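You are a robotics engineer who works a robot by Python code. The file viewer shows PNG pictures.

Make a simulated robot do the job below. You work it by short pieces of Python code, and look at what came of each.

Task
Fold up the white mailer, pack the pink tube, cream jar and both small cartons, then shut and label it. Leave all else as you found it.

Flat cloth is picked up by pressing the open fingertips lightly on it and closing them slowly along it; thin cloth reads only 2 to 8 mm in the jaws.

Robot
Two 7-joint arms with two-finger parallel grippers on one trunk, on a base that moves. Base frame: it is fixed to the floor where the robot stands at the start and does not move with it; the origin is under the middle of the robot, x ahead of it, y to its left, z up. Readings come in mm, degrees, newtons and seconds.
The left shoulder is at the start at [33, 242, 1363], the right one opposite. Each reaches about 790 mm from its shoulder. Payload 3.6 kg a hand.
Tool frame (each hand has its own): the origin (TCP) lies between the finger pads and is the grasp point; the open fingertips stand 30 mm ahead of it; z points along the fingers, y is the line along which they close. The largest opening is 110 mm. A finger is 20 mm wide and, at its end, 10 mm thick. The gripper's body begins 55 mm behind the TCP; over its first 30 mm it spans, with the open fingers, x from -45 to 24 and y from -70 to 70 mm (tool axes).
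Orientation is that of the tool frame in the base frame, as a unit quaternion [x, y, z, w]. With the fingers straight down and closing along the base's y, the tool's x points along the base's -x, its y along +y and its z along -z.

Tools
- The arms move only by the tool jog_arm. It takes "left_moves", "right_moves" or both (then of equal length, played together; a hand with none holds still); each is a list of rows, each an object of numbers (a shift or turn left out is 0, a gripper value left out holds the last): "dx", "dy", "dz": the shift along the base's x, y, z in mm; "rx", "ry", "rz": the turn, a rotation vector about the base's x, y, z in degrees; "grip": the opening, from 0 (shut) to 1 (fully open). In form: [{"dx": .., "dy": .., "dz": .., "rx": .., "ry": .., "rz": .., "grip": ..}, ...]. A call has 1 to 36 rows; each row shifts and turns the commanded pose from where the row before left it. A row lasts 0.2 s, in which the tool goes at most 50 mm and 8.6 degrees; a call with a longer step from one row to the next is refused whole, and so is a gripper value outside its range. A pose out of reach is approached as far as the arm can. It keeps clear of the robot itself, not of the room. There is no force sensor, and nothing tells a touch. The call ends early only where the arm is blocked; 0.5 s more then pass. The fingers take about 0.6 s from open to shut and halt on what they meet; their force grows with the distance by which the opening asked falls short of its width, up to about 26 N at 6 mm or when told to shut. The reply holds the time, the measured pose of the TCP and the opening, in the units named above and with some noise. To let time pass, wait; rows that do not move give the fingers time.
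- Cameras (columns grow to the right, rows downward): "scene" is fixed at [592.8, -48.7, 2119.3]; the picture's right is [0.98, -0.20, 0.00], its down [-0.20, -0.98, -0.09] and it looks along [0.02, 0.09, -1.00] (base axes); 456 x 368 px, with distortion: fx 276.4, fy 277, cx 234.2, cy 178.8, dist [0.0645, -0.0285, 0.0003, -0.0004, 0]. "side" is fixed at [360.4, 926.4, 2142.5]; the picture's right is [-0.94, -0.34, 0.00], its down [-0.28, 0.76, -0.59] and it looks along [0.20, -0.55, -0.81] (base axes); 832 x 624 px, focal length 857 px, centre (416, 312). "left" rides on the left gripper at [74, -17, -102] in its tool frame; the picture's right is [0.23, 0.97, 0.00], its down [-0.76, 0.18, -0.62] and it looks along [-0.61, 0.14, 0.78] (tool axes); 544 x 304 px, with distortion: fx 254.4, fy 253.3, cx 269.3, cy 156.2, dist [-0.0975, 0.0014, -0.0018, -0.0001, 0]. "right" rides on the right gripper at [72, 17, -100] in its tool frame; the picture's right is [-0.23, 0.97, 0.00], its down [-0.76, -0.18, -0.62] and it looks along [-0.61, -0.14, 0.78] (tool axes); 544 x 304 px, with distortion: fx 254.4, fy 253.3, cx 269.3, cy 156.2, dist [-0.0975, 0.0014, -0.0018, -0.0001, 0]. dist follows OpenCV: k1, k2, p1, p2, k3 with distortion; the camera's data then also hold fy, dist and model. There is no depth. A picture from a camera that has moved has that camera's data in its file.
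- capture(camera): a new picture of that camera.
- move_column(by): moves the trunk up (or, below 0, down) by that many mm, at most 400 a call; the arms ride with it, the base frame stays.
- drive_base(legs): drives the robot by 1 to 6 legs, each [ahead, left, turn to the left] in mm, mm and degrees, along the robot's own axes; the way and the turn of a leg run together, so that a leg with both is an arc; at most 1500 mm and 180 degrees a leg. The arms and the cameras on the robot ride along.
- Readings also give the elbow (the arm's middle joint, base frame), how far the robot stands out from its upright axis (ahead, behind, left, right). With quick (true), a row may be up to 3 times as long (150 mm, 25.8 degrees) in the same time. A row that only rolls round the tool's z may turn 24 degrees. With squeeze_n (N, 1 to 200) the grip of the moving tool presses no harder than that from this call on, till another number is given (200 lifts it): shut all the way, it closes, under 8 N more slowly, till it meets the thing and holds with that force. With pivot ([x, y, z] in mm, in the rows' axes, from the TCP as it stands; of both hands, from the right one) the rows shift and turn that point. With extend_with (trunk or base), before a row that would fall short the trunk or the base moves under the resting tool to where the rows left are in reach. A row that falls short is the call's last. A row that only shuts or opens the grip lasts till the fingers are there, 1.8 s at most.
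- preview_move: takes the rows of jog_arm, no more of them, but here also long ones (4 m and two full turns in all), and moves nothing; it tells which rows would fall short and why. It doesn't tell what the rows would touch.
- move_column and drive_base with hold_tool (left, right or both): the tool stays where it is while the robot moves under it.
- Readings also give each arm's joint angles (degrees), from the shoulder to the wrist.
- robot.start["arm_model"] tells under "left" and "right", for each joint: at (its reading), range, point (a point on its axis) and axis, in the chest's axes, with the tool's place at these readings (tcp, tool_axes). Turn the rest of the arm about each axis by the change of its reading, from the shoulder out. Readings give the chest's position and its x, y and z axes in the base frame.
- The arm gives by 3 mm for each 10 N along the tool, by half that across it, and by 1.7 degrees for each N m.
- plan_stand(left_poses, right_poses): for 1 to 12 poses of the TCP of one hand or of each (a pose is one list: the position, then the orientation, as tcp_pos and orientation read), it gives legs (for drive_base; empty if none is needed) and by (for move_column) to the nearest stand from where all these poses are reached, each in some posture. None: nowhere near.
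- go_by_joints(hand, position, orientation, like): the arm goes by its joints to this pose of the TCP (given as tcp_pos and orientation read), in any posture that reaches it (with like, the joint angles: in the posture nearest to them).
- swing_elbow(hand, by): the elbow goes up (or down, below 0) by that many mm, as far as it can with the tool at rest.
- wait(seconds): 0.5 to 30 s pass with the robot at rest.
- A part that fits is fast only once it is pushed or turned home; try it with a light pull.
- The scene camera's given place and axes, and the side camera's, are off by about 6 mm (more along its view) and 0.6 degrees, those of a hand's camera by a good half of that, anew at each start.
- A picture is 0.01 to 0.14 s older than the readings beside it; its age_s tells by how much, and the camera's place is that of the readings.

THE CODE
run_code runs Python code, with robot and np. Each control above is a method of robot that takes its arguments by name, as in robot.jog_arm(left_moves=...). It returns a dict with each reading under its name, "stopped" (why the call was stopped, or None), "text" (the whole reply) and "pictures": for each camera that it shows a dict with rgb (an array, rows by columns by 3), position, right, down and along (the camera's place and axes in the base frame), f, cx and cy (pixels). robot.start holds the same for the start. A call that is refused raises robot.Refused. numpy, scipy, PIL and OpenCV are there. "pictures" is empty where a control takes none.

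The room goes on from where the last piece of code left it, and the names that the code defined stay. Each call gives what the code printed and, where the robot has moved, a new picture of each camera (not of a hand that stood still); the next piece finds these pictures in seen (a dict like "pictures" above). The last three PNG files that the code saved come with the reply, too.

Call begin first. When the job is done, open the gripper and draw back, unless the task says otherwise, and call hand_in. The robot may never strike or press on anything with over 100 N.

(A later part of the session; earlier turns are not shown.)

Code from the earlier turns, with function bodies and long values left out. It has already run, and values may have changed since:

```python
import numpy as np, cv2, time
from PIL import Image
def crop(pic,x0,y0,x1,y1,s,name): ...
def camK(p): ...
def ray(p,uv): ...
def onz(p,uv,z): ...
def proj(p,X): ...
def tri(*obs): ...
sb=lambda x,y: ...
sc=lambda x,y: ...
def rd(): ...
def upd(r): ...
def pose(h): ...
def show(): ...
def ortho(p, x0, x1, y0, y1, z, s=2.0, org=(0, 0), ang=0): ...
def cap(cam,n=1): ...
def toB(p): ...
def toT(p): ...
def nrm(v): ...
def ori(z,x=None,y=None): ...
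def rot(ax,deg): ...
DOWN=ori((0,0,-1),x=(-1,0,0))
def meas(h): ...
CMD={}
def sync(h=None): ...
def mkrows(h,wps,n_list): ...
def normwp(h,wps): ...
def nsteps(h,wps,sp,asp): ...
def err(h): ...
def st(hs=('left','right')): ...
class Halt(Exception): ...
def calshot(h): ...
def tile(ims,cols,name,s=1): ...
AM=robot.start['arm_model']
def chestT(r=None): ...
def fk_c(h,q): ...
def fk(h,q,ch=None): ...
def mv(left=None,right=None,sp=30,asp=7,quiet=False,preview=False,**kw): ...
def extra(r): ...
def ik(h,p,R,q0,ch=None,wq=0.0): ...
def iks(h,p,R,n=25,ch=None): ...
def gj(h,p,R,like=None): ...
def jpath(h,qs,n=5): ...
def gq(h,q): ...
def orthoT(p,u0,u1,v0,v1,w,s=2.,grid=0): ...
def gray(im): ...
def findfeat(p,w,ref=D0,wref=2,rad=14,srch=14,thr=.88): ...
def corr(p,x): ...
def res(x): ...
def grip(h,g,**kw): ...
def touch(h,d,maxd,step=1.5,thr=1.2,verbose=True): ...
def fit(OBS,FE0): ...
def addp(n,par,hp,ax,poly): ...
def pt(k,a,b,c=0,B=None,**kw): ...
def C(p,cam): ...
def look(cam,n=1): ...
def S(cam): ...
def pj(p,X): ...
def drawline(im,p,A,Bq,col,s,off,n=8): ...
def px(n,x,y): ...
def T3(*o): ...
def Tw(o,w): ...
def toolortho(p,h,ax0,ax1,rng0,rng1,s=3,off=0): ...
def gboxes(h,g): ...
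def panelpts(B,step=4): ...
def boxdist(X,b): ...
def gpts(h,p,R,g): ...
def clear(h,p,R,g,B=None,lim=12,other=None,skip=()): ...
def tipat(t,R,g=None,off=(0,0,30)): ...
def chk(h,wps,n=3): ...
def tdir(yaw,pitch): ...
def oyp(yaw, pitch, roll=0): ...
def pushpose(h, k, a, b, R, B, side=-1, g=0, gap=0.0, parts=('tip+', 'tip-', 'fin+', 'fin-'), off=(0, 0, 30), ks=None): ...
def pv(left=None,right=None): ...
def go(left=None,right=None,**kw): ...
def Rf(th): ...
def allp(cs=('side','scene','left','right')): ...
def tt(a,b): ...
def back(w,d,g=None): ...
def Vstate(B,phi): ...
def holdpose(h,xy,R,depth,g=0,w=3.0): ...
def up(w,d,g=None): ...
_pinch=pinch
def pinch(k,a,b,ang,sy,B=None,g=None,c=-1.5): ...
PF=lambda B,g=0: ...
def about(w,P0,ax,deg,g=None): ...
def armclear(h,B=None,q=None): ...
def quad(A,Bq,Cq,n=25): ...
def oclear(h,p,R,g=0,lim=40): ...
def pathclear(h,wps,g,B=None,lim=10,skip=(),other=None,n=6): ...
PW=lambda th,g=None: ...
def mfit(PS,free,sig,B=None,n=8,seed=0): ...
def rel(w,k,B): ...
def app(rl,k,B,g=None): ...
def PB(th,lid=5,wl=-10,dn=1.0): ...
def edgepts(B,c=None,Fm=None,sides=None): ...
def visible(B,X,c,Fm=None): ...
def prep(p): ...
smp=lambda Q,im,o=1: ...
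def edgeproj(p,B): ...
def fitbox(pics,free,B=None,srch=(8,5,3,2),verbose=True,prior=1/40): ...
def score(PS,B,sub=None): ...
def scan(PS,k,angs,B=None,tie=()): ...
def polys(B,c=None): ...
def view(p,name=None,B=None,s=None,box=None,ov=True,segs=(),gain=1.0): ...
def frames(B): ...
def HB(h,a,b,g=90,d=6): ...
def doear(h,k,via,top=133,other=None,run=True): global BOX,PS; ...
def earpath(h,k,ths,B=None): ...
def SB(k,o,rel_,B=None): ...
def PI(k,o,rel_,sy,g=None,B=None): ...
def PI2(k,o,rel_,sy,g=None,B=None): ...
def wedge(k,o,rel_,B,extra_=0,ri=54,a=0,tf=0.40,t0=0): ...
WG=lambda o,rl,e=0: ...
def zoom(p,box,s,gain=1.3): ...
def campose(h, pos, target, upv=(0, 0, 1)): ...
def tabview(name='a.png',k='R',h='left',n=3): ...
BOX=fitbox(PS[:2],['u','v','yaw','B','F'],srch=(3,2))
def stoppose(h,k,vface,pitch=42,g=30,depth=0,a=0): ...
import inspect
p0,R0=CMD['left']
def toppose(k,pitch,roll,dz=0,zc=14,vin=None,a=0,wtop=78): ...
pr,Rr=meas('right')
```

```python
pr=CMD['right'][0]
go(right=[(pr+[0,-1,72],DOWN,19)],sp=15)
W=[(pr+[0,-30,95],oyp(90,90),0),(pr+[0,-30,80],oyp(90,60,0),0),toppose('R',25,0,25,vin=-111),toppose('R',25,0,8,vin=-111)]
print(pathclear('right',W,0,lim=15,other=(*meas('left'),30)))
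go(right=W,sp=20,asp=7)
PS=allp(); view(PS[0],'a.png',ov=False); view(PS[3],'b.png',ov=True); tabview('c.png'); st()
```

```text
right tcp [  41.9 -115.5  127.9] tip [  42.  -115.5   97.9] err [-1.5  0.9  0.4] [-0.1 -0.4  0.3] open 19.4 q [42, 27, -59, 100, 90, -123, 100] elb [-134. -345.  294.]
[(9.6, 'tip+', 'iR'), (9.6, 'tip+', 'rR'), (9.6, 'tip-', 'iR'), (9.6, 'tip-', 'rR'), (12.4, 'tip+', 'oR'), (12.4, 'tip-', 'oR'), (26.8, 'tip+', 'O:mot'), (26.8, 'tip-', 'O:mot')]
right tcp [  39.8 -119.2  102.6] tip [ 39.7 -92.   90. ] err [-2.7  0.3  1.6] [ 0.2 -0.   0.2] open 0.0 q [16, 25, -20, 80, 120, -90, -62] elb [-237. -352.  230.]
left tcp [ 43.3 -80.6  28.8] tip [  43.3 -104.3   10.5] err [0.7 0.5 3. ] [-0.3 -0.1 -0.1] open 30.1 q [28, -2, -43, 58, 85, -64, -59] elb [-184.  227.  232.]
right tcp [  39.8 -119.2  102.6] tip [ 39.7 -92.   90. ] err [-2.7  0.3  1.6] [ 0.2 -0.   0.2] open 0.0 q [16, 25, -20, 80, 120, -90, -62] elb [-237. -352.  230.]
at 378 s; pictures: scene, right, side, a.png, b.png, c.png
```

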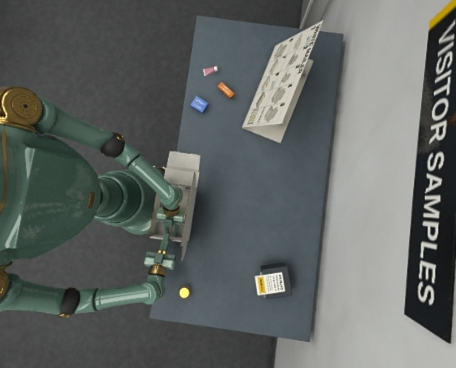

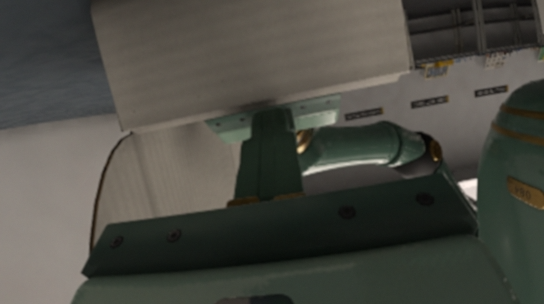

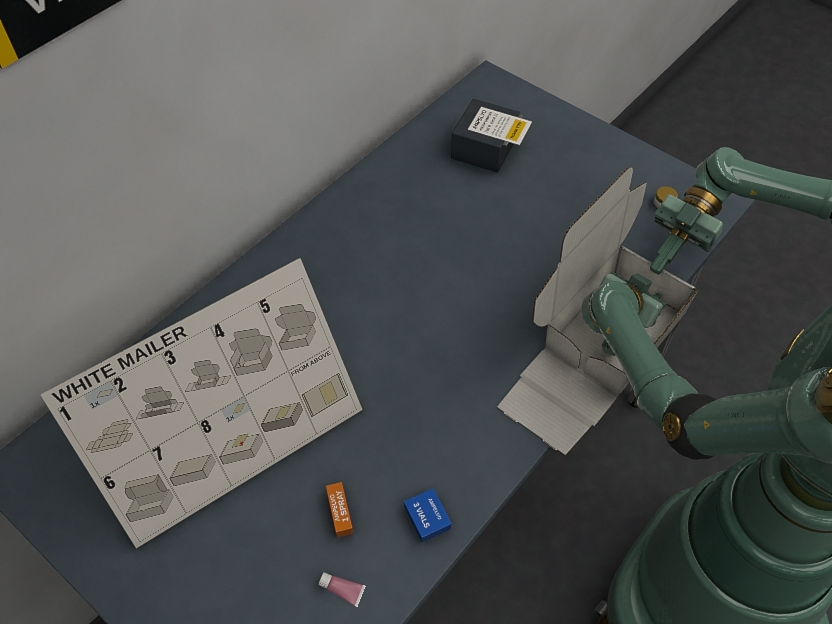

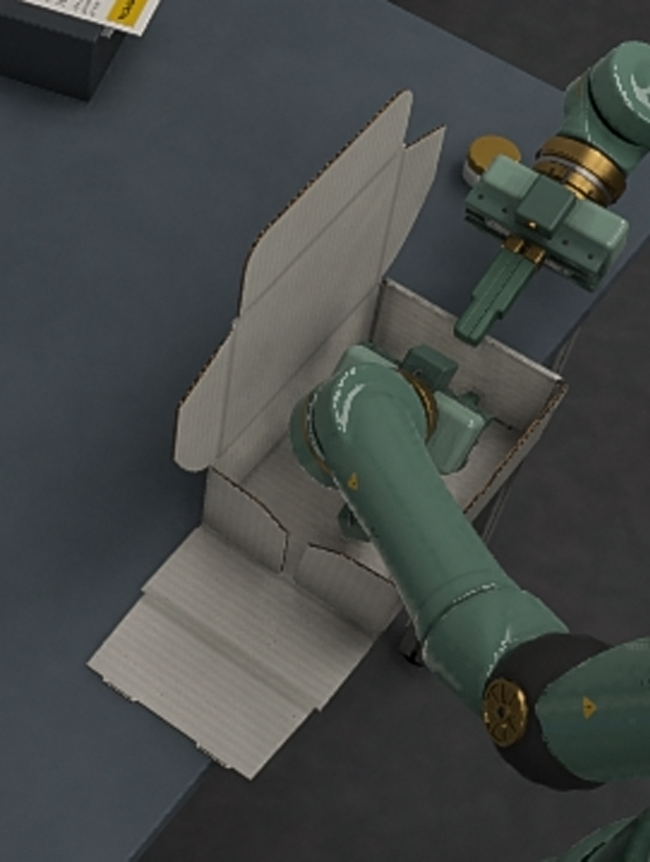

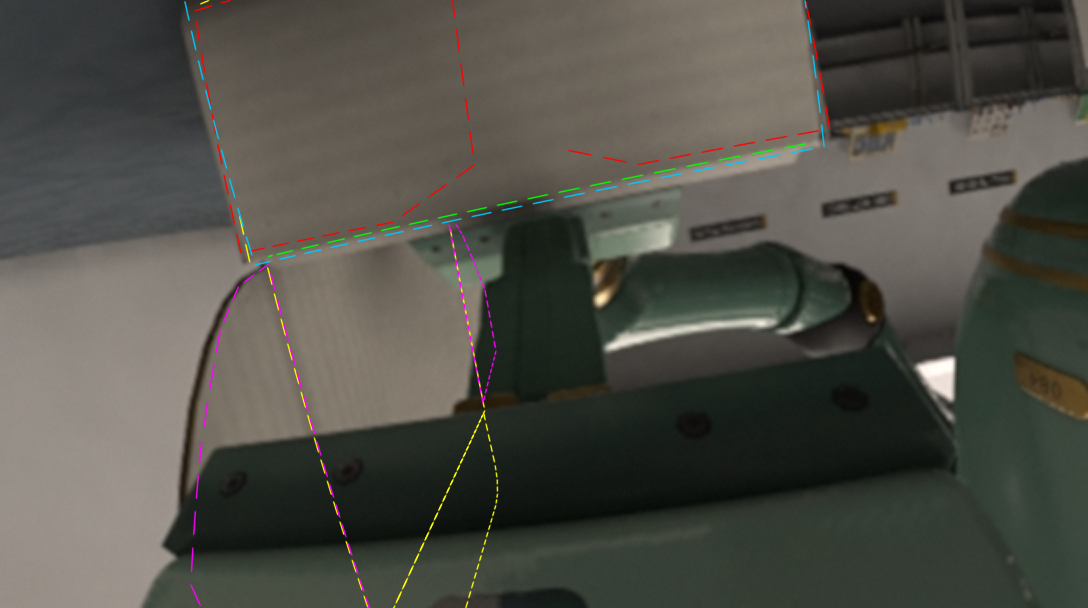

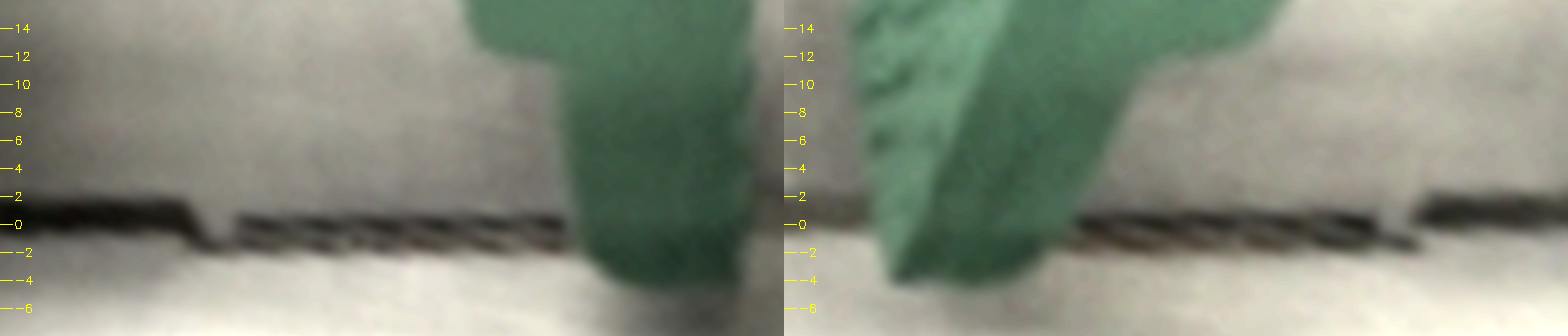

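```python
def pressdown(h,maxerr,maxd,step=1.5,cam=None,k='R'):
    p0,R=CMD[h]; ims=[]
    for i in range(1,int(maxd/step)+1):
        mv(**{h:[(p0+[0,0,-step*i],R)]},quiet=True,sp=3)
        e=err(h)[0]; pm,Rm=meas(h); print(i,'meas',pm.round(1),'err',e.round(1))
        if cam and e[2]>2: ims.append(tabview(None,k,cam,1)[1][110:290:2,::2])
        if e[2]>maxerr: break
    return ims
ims=pressdown('right',6.5,24,1.5,'left')
Image.fromarray(np.vstack(ims)).save('a.png'); tabview('b.png'); view(look('right'),'c.png',ov=False); st()
```

```text
1 meas [  40.1 -118.2  101.1] err [-2.4  1.2  1.6]
2 meas [  40.5 -119.3   98.8] err [-2.1  0.2  0.8]
3 meas [  41.  -119.    97.4] err [-1.5  0.5  0.9]
4 meas [  41.4 -117.4   96.1] err [-1.1  2.   1.1]
5 meas [  40.9 -119.    94.5] err [-1.6  0.5  1. ]
6 meas [  40.4 -118.    93.3] err [-2.1  1.5  1.3]
7 meas [  40.9 -118.8   92.3] err [-1.6  0.7  1.8]
8 meas [  41.2 -118.4   92. ] err [-1.3  1.1  3. ]
9 meas [  41.1 -118.4   91.8] err [-1.4  1.1  4.3]
10 meas [  41.4 -118.    91.4] err [-1.2  1.5  5.4]
11 meas [  41.3 -118.1   91.3] err [-1.2  1.4  6.8]
left tcp [ 42.2 -81.8  28.8] tip [  42.1 -105.6   10.5] err [-0.4 -0.7  3. ] [-0.3 -0.1 -0.2] open 30.1 q [28, -2, -43, 58, 85, -64, -59] elb [-182.  227.  232.]
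right tcp [  41.3 -118.1   91.3] tip [ 41.3 -90.8  78.8] err [-1.2  1.4  6.8] [ 0.5 -0.1  0.1] open 0.0 q [16, 24, -20, 77, 120, -90, -64] elb [-237. -344.  228.]
at 384 s; pictures: scene, right, side, a.png, b.png, c.png
```

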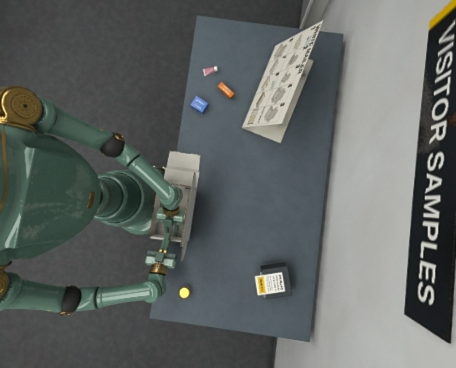

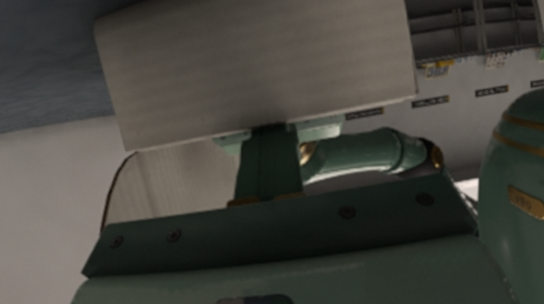

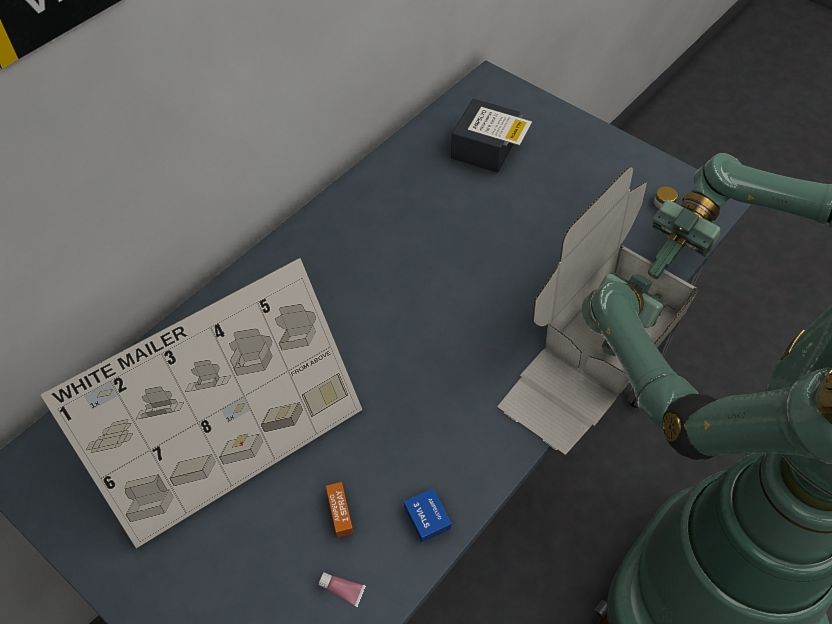

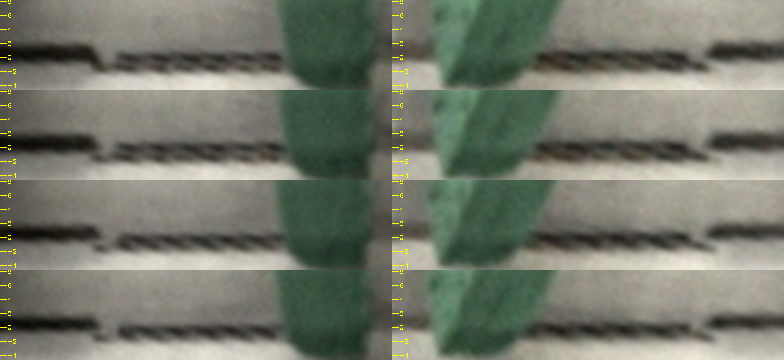

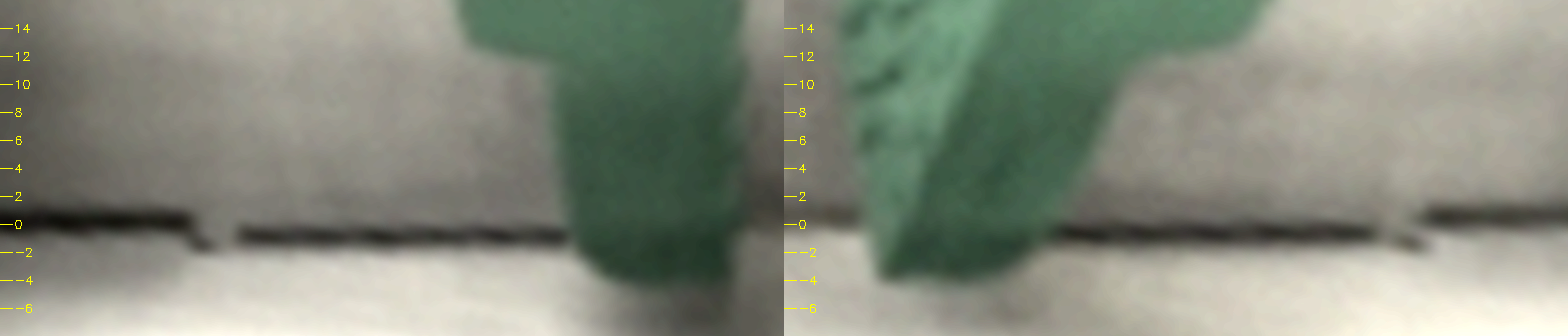

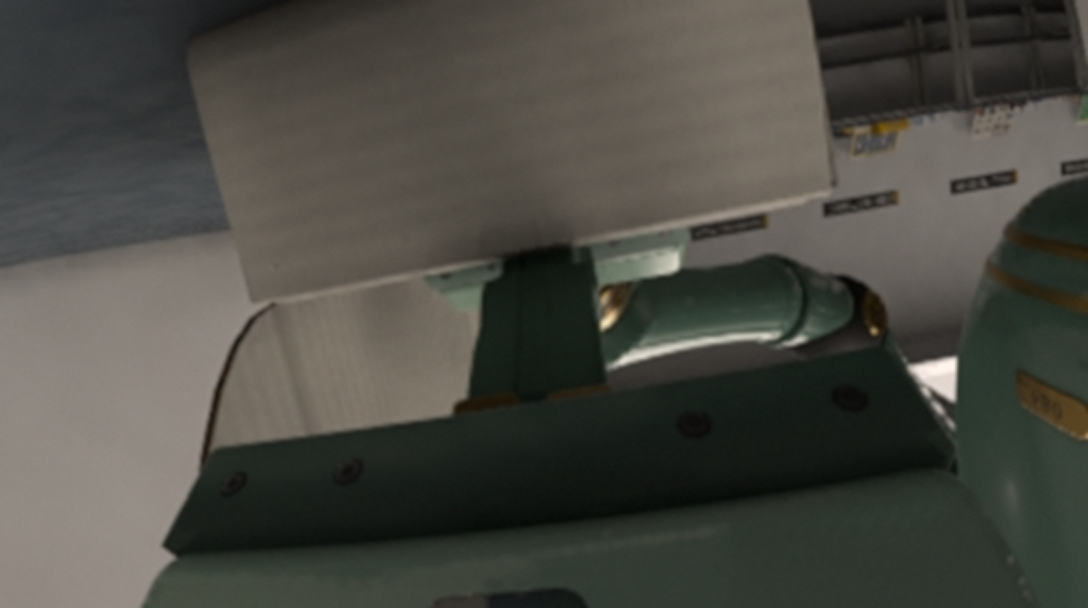

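```python
ims=pressdown('right',9.8,7.5,1.5,'left')
Image.fromarray(np.vstack(ims)).save('a.png'); tabview('b.png'); st()
```

```text
1 meas [  41.1 -119.6   89.4] err [-1.4 -0.1  6.4]
2 meas [  40.2 -116.9   89. ] err [-2.4  2.5  7.5]
3 meas [  40.2 -117.    88.9] err [-2.3  2.4  8.9]
4 meas [  39.8 -117.8   88.2] err [-2.7  1.7  9.7]
5 meas [  40.1 -117.4   87.5] err [-2.4  2.1 10.5]
left tcp [ 42.1 -80.5  29.4] tip [  42.  -104.3   11.2] err [-0.5  0.6  3.6] [-0.6 -0.1 -0.3] open 30.1 q [28, -2, -43, 57, 85, -63, -59] elb [-185.  225.  233.]
right tcp [  40.1 -117.4   87.5] tip [ 40.3 -90.   75.2] err [-2.4  2.1 10.5] [ 0.9 -0.6 -0.1] open 0.0 q [16, 23, -20, 76, 120, -89, -66] elb [-239. -341.  225.]
at 387 s; pictures: scene, side, a.png, b.png
```

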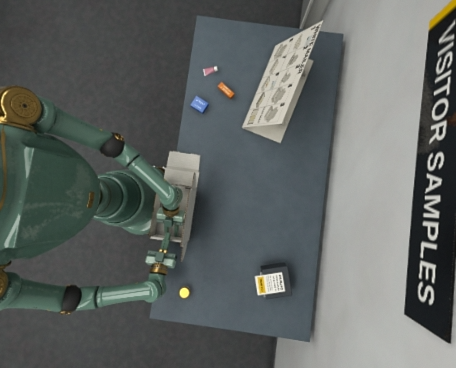

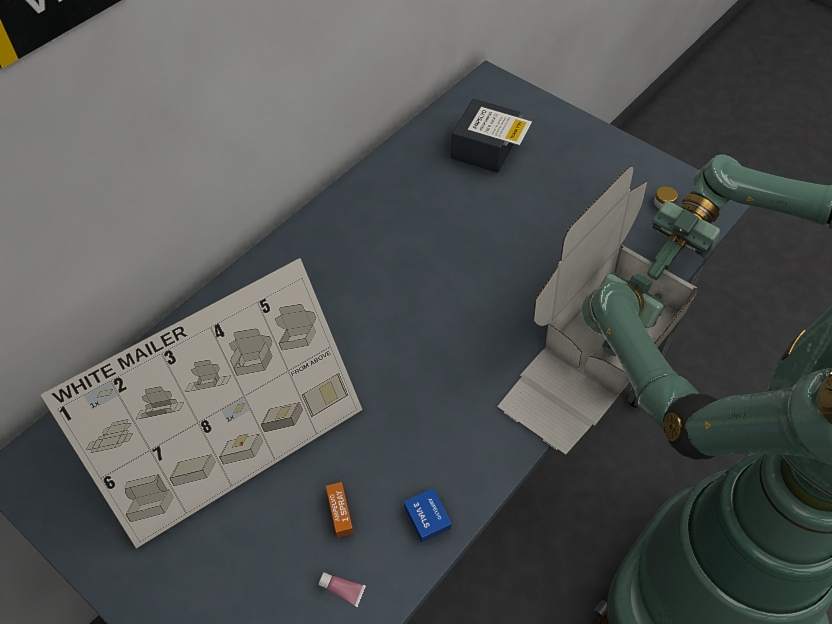

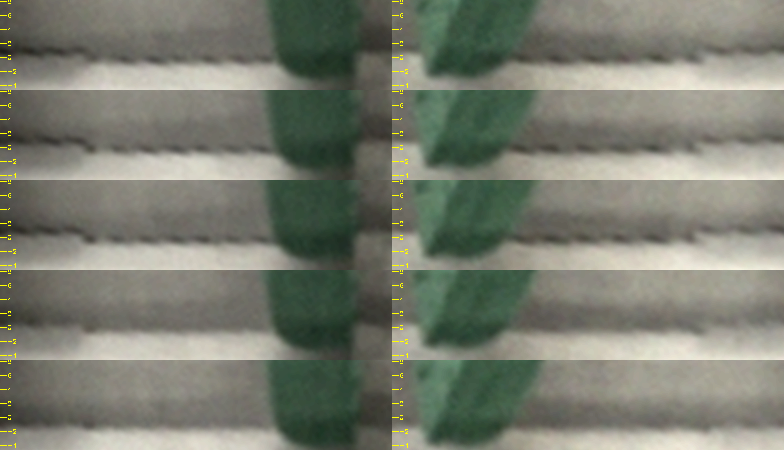

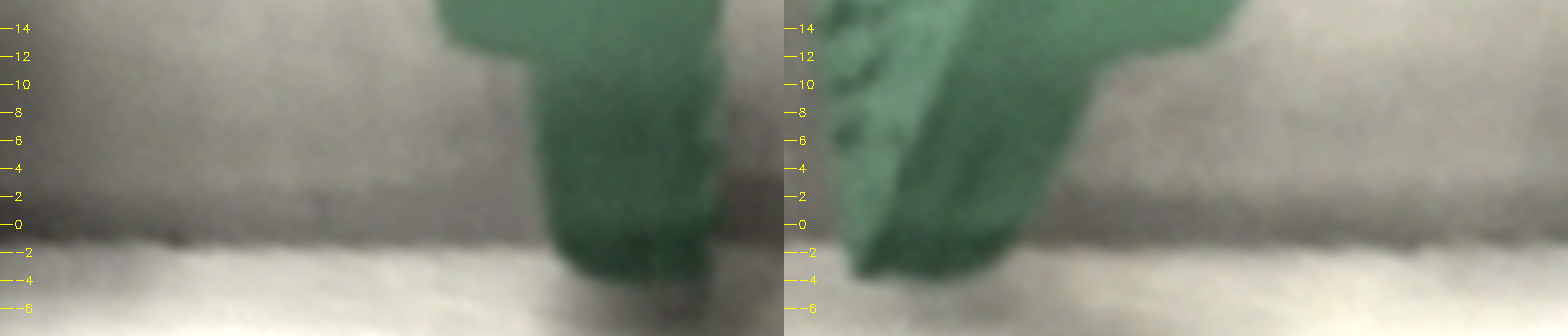

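```python
p0,R=CMD['right']; ims=[]
for dz in (4,8,12,16,30):
    mv(right=[(p0+[0,0,dz],R)],quiet=True,sp=5); print(dz,meas('right')[0].round(1),err('right')[0].round(1)); ims.append(tabview(None,'R','left',1)[1][110:290:2,::2])
Image.fromarray(np.vstack(ims)).save('a.png'); tabview('b.png'); st()
```

```text
4 [  40.1 -117.5   87.6] [-2.4  2.   6.6]
8 [  39.8 -117.8   88.6] [-2.7  1.7  3.6]
12 [  41.2 -120.3   89.9] [-1.4 -0.8  0.9]
16 [  41.2 -119.6   93.5] [-1.3 -0.2  0.5]
30 [  39.7 -120.4  109.2] [-2.8 -0.9  2.2]
left tcp [ 43.9 -80.8  29.2] tip [  43.9 -104.6   11. ] err [1.3 0.3 3.4] [-0.6 -0.1 -0.2] open 30.1 q [28, -2, -43, 58, 85, -64, -59] elb [-183.  226.  231.]
right tcp [  39.7 -120.4  109.2] tip [ 39.7 -93.2  96.5] err [-2.8 -0.9  2.2] [ 0.  -0.2  0. ] open 0.0 q [15, 26, -21, 82, 120, -89, -61] elb [-238. -355.  232.]
at 391 s; pictures: scene, right, side, a.png, b.png
```

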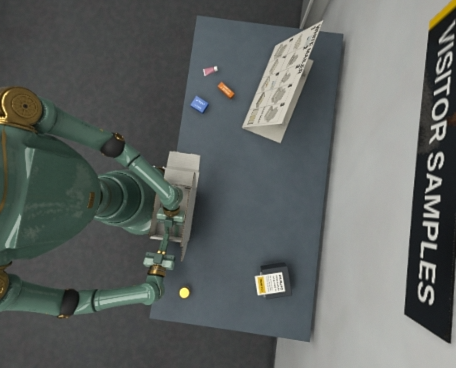

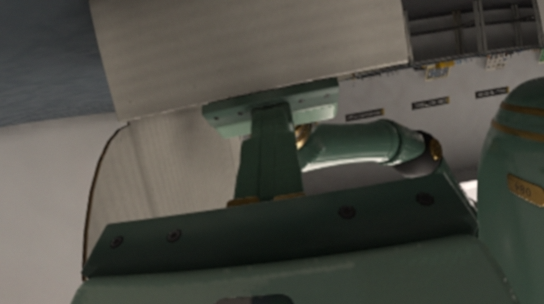

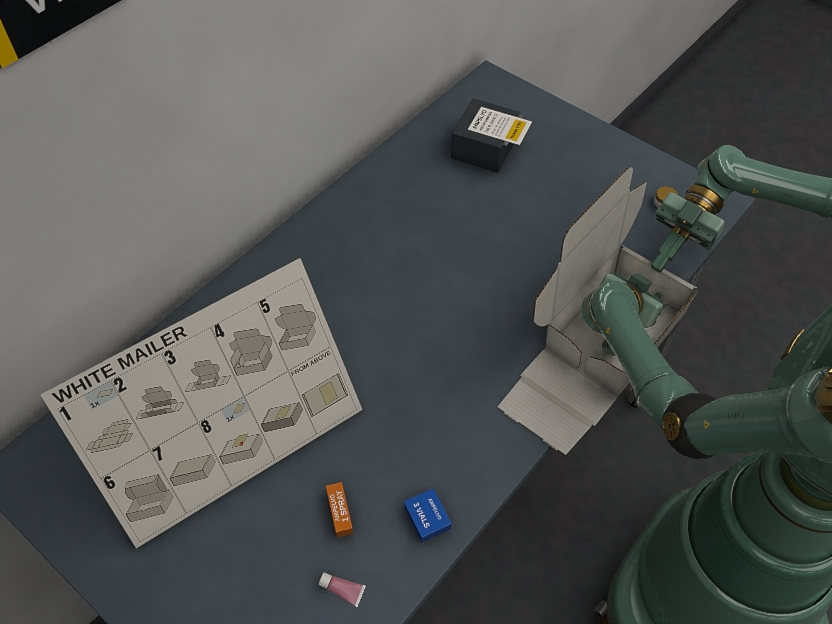

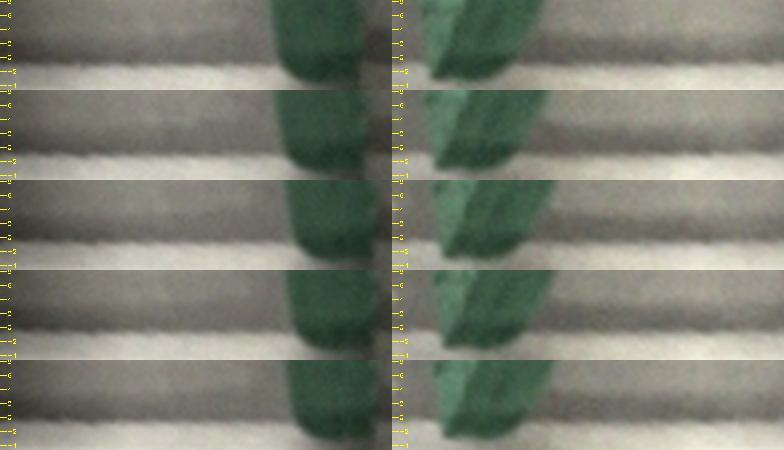

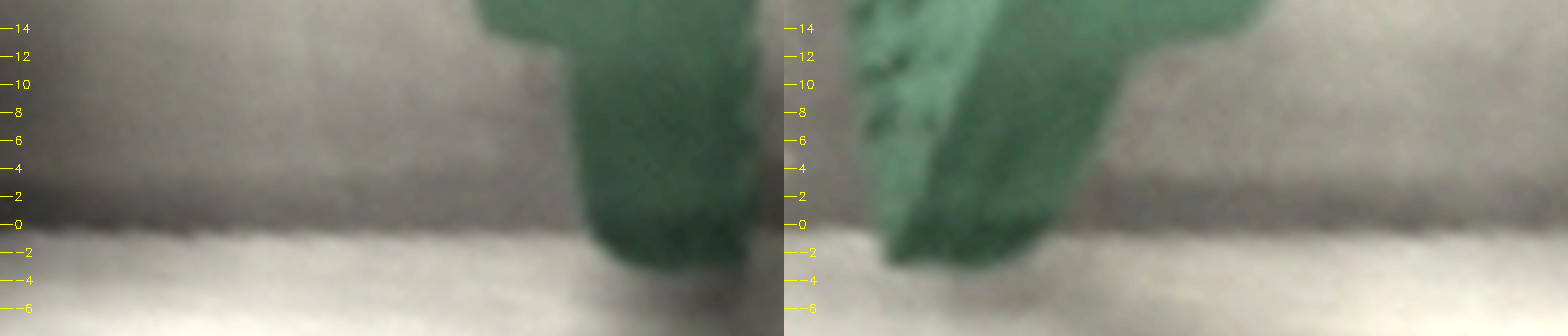

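```python
p0,R=CMD['left']; ims=[]
for d in ([0,0,5.5],[0,2,6.5],[0,5,6.5],[0,12,8]):
    mv(left=[(p0+d,R)],quiet=True,sp=3); print(d,meas('left')[0].round(1),err('left')[0].round(1)); ims.append(tabview(None,'R','left',1)[1][110:290:2,::2])
Image.fromarray(np.vstack(ims)).save('a.png'); view(look('left'),'b.png',gain=1.4); st()
```

```text
[0, 0, 5.5] [ 43.2 -81.   32. ] [0.6 0.  0.7]
[0, 2, 6.5] [ 42.9 -79.8  32.5] [ 0.3 -0.7  0.2]
[0, 5, 6.5] [ 42.2 -75.9  31.8] [-0.3  0.2 -0.5]
[0, 12, 8] [ 43.2 -69.7  33.2] [ 0.6 -0.6 -0.6]
left tcp [ 43.2 -69.7  33.2] tip [ 43.1 -93.3  14.7] err [ 0.6 -0.6 -0.6] [ 0.  -0.1 -0.2] open 30.1 q [27, 0, -43, 61, 85, -65, -57] elb [-188.  239.  227.]
right tcp [  41.4 -120.4  107.5] tip [ 41.4 -93.2  94.8] err [-1.1 -1.   0.5] [ 0.  -0.2  0. ] open 0.0 q [15, 26, -21, 82, 120, -89, -61] elb [-238. -355.  232.]
at 393 s; pictures: scene, left, side, a.png, b.png
```

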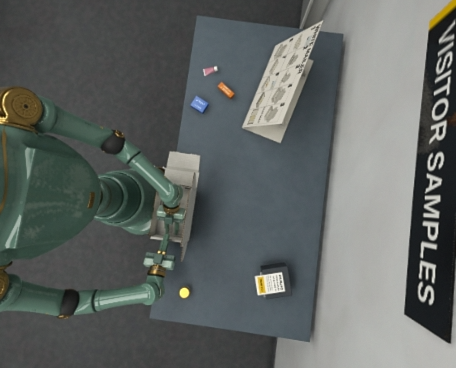

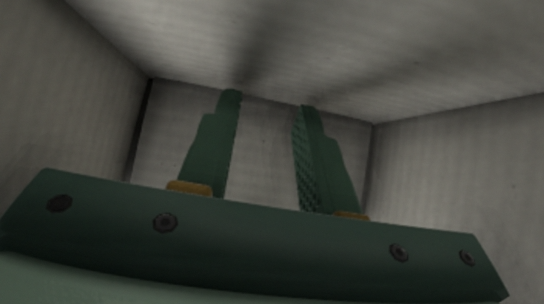

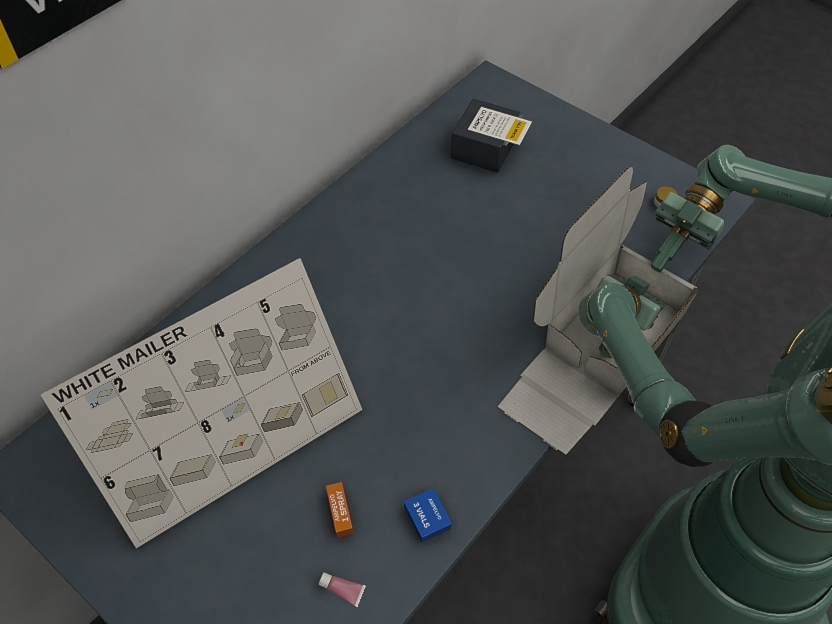

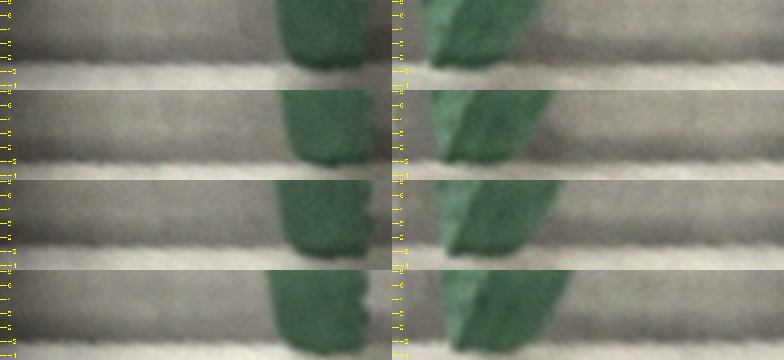

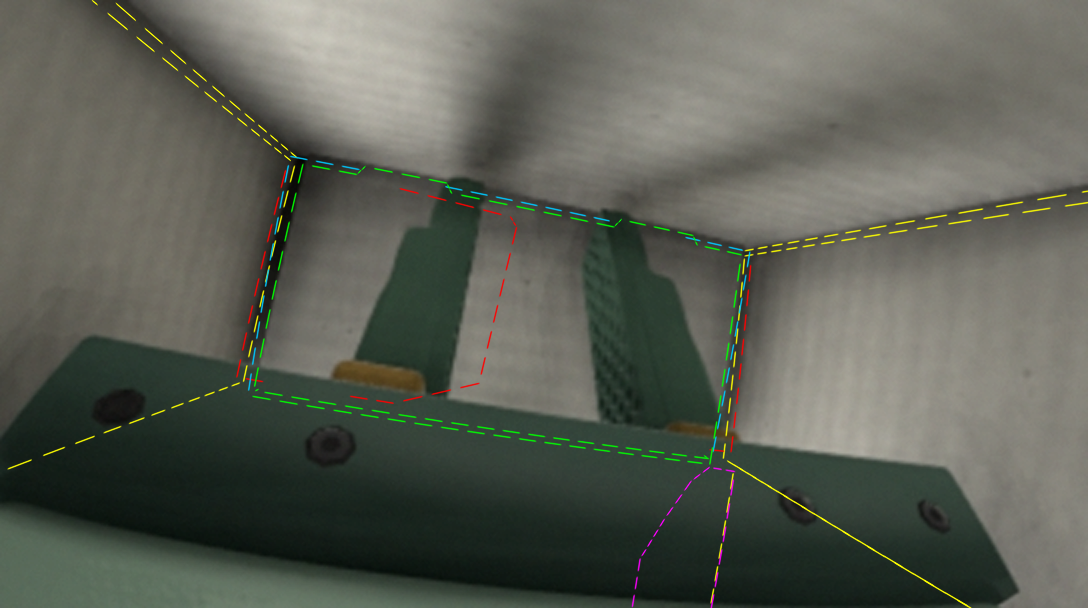

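```python
W=[tipat((42,-78,18),oyp(-90,42),0),tipat((42,-76,30),oyp(-90,46)),tipat((42,-66,70),oyp(-90,48)),tipat((42,-15,130),oyp(-90,50)),tipat((45,200,130),oyp(-90,50))]
WR=[tipat((42,-150,130),oyp(90,45)),tipat((30,-200,140),oyp(90,90)),tipat((10,-200,140),DOWN)]
print(pathclear('right',WR,0,lim=15,other=(*meas('left'),30))); go(right=WR,quiet=True)
print(pathclear('left',W,30,lim=8,other=(*meas('right'),0)))
go(left=W,sp=20)
PS=allp(); BOX=fitbox(PS,['u','v','yaw','F','B','lid','oR','eFL','eBL','oL','iL'],srch=(5,3,2))
view(PS[0],'a.png'); view(PS[2],'b.png'); view(PS[3],'c.png')
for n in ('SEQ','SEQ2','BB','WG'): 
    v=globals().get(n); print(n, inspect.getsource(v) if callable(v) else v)
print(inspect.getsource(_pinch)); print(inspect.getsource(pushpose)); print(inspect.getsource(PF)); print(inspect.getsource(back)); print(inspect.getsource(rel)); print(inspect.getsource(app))
```

```text
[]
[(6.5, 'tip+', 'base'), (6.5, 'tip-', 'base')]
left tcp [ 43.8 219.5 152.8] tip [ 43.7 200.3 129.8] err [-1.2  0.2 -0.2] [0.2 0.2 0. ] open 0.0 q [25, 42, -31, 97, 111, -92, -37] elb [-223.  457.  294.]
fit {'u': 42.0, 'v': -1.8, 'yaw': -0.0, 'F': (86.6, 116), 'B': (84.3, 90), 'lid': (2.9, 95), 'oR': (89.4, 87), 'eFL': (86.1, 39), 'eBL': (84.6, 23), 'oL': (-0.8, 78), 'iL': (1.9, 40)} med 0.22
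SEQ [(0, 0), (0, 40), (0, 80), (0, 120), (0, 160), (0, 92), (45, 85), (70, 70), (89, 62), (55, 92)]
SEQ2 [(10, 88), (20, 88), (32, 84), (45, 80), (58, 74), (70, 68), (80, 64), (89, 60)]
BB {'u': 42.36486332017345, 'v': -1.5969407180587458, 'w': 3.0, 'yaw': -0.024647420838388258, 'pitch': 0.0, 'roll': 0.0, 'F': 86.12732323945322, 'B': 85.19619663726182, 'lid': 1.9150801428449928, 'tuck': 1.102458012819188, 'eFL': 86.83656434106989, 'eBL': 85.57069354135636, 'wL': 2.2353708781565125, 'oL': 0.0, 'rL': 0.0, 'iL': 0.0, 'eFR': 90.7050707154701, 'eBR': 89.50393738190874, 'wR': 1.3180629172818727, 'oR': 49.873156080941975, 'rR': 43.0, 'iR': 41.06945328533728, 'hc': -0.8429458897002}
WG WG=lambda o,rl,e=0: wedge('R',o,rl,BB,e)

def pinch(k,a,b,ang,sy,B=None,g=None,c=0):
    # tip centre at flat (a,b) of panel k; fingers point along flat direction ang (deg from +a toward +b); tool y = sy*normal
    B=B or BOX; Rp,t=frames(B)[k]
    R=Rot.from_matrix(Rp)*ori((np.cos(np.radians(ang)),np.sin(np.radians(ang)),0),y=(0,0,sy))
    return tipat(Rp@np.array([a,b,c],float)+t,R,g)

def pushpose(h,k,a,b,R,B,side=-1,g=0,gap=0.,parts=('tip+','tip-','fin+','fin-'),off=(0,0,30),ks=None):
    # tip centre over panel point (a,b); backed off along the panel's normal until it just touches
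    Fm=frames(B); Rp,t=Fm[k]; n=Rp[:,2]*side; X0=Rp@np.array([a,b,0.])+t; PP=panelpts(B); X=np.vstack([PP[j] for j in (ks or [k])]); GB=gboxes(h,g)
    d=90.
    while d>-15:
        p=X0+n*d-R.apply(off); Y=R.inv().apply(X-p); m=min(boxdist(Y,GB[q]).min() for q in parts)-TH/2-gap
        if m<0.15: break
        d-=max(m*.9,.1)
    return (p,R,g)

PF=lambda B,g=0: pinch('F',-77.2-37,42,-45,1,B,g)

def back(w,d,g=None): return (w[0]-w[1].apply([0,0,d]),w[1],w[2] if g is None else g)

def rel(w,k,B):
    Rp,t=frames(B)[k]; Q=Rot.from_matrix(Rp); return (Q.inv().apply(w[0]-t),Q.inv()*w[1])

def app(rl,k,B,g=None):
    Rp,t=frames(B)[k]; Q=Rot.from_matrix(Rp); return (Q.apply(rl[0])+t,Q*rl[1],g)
at 403 s; pictures: scene, right, left, side, a.png, b.png, c.png
```

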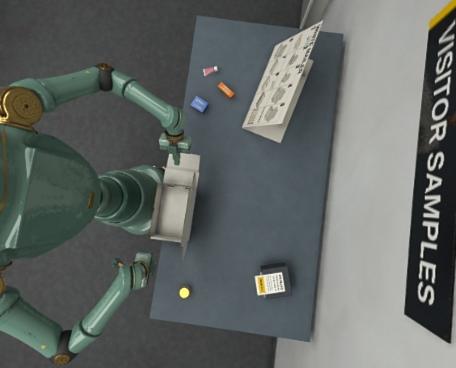

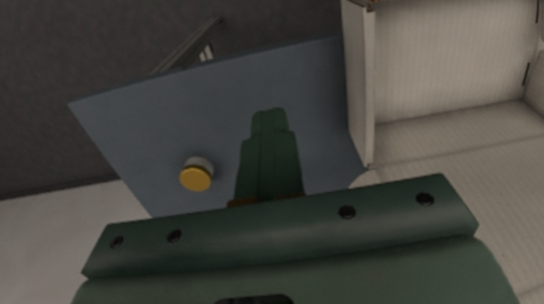

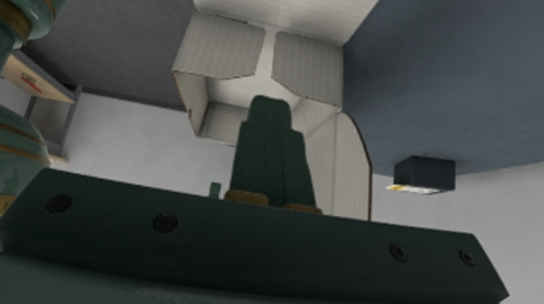

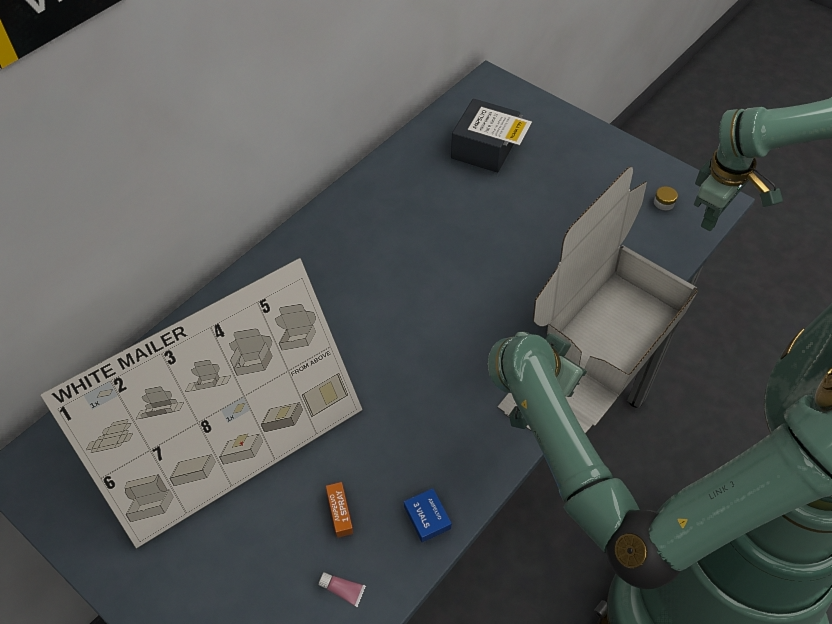

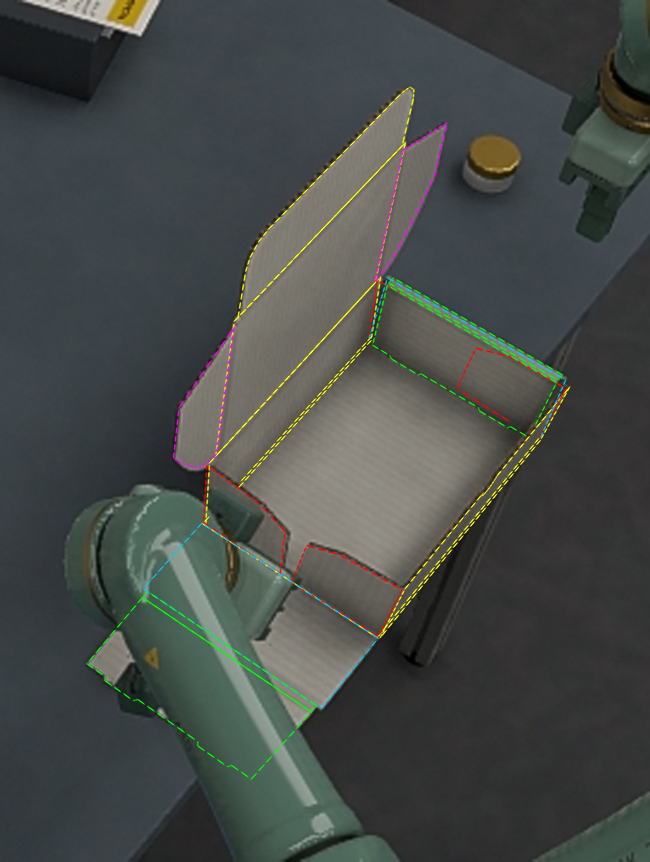

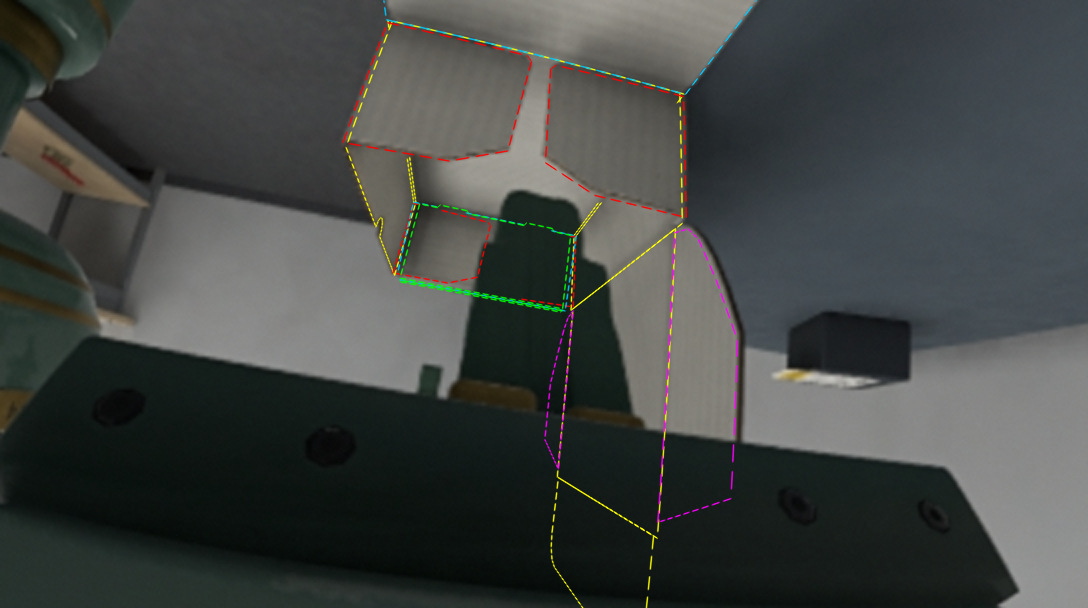

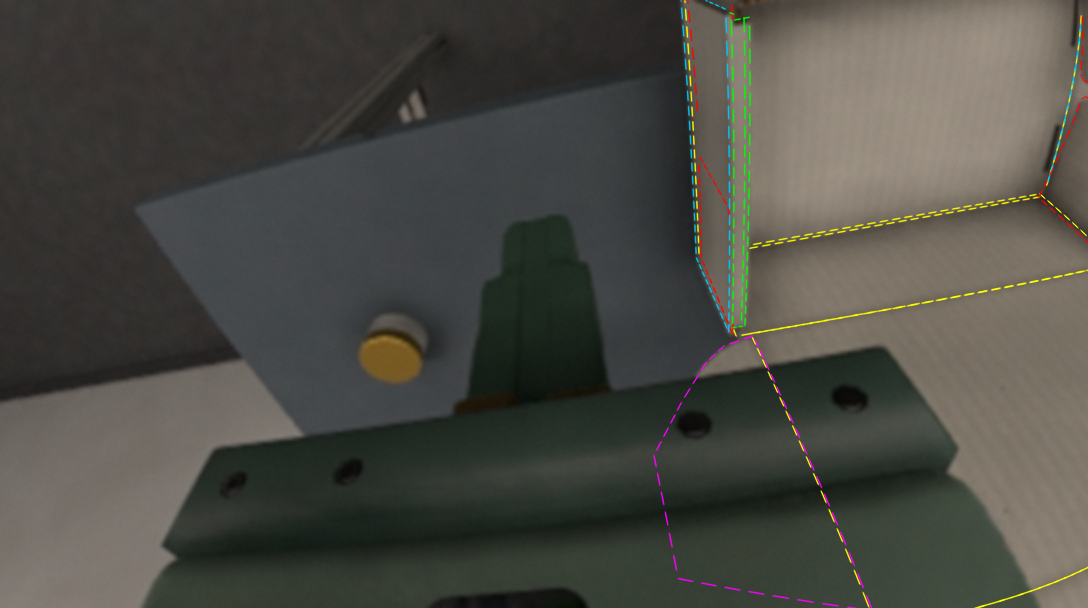

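```python
BOX.update(oL=0,rL=0,iL=0)
BB=dict(BOX)
hb=HB('right',-5,-45)
WR=[(np.array([hb[0][0],-150,175.]),hb[1],90),(np.array([hb[0][0],hb[0][1],165.]),hb[1],90),(hb[0]+[0,0,15],hb[1],90)]
print(hb[0]); print(pathclear('right',WR,90,lim=10,other=(*meas('left'),0))); chk('right',WR)
def SBb(k,o,rel_,B=None,bias=0): return dict(B or BOX,**{'o'+k:o,'r'+k:rel_/2+bias,'i'+k:rel_/2-bias})
PL0=PI('L',0,0,1,22)
rl0=rel(PL0,'iL',BOX)
WL=[tipat((40,290,130),oyp(-35,60),22),tipat((-20,280,70),oyp(-15,45)),tipat((-70,260,20),oyp(-5,15,30)),back(PL0,45),back(PL0,15),PL0]
print(pathclear('left',WL,22,lim=10,other=hb)); 
ROLL=[app(rl0,'iL',SBb('L',0,t,BOX,10*t/158)) for t in (20,40,60,80,100,120,140,158)]
chk('left',WL+ROLL)
for t,w in zip((20,40,60,80,100,120,140,158),ROLL): print(t,clear('left',w[0],w[1],3,SBb('L',0,t,BOX,10*t/158),8,other=hb,skip=('iL',)))
```

```text
[ 37.  -46.8  27. ]
[(8.3, 'fin-', 'iR'), (8.7, 'fin-', 'rR')]
[  37. -150.  175.] e 0.0 [51, 36, -63, 108, 101, -123, 104] marg 36 elb [-122. -390.  336.]
[ 37. -47. 165.] e 0.0 [54, 20, -69, 98, 98, -124, 112] marg 40 elb [ -88. -306.  323.]
[ 37. -47.  42.] e 0.0 [41, 15, -68, 81, 74, -105, 92] marg 38 elb [-129. -281.  270.]
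[(6.8, 'tip-', 'TABLE')]
[ 28. 299. 156.] e 0.0 [7, 55, -23, 119, 72, -75, 22] marg 25 elb [-297.  505.  319.]
[-40. 285.  91.] e 0.0 [-25, 40, -12, 125, 25, -49, 34] marg 19 elb [-425.  448.  274.]
[-99. 263.  28.] e 0.0 [-38, -2, 6, 100, -45, 22, 1] marg 21 elb [-514.  243.  246.]
[-82. 243.   2.] e 0.0 [-23, -19, 26, 77, -59, 59, -81] marg 4 elb [-440.  161.  223.]
[-52. 243.   2.] e 0.0 [-19, -19, 26, 75, -59, 56, -79] marg 4 elb [-420.  164.  216.]
[-37. 243.   2.] e 0.0 [-17, -19, 26, 74, -59, 54, -79] marg 4 elb [-409.  165.  212.]
[-37. 240.  18.] e 0.0 [-19, -21, 27, 80, -64, 53, -94] marg 2 elb [-416.  152.  219.]
[-37. 232.  33.] e 0.0 [-21, -22, 23, 84, -61, 49, -113] marg 1 elb [-429.  149.  223.]
[-37. 219.  44.] e 0.0 [-24, -22, 19, 88, -58, 45, -134] marg 1 elb [-439.  147.  228.]
[-37. 203.  50.] e 0.0 [-25, -22, 15, 89, -54, 43, -157] marg 1 elb [-445.  144.  231.]
[-37. 187.  51.] e 0.07 [-26, -22, 15, 91, -59, 42, -171] marg 1 elb [-448.  143.  233.]
[-37. 171.  47.] e 0.212 [-27, -22, 15, 95, -73, 37, -171] marg 1 elb [-453.  143.  235.]
[-37. 158.  37.] e 0.33 [-30, -22, 6, 100, -77, 21, -171] marg 1 elb [-464.  139.  242.]
[-37. 149.  25.] e 0.355 [-29, -11, -6, 102, -90, 2, -171] marg 1 elb [-469.  189.  227.]
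20 [(7.9, 'tip-', 'TABLE')]
40 []
60 []
80 []
100 []
120 []
140 []
158 [(5.9, 'fin+', 'oL')]
at 403 s; pictures: none, as the robot has not moved
```

```python
print(pv(left=WL+ROLL))
print(AM['left']['range'])
for q in iks('left',*back(PL0,45)[:2]): print(np.round(q[0] if isinstance(q,tuple) else q))
```

```text
every row is in reach
[[-66.0, 170.0], [-23.0, 147.0], [-147.0, 147.0], [2.0, 144.0], [-164.0, 164.0], [-164.0, 164.0], [-172.0, 172.0]]
58.0
58.0
57.0
57.0
57.0
55.0
54.0
42.0
40.0
38.0
32.0
28.0
28.0
25.0
24.0
22.0
19.0
3.0
3.0
1.0
at 403 s; pictures: scene, side
```

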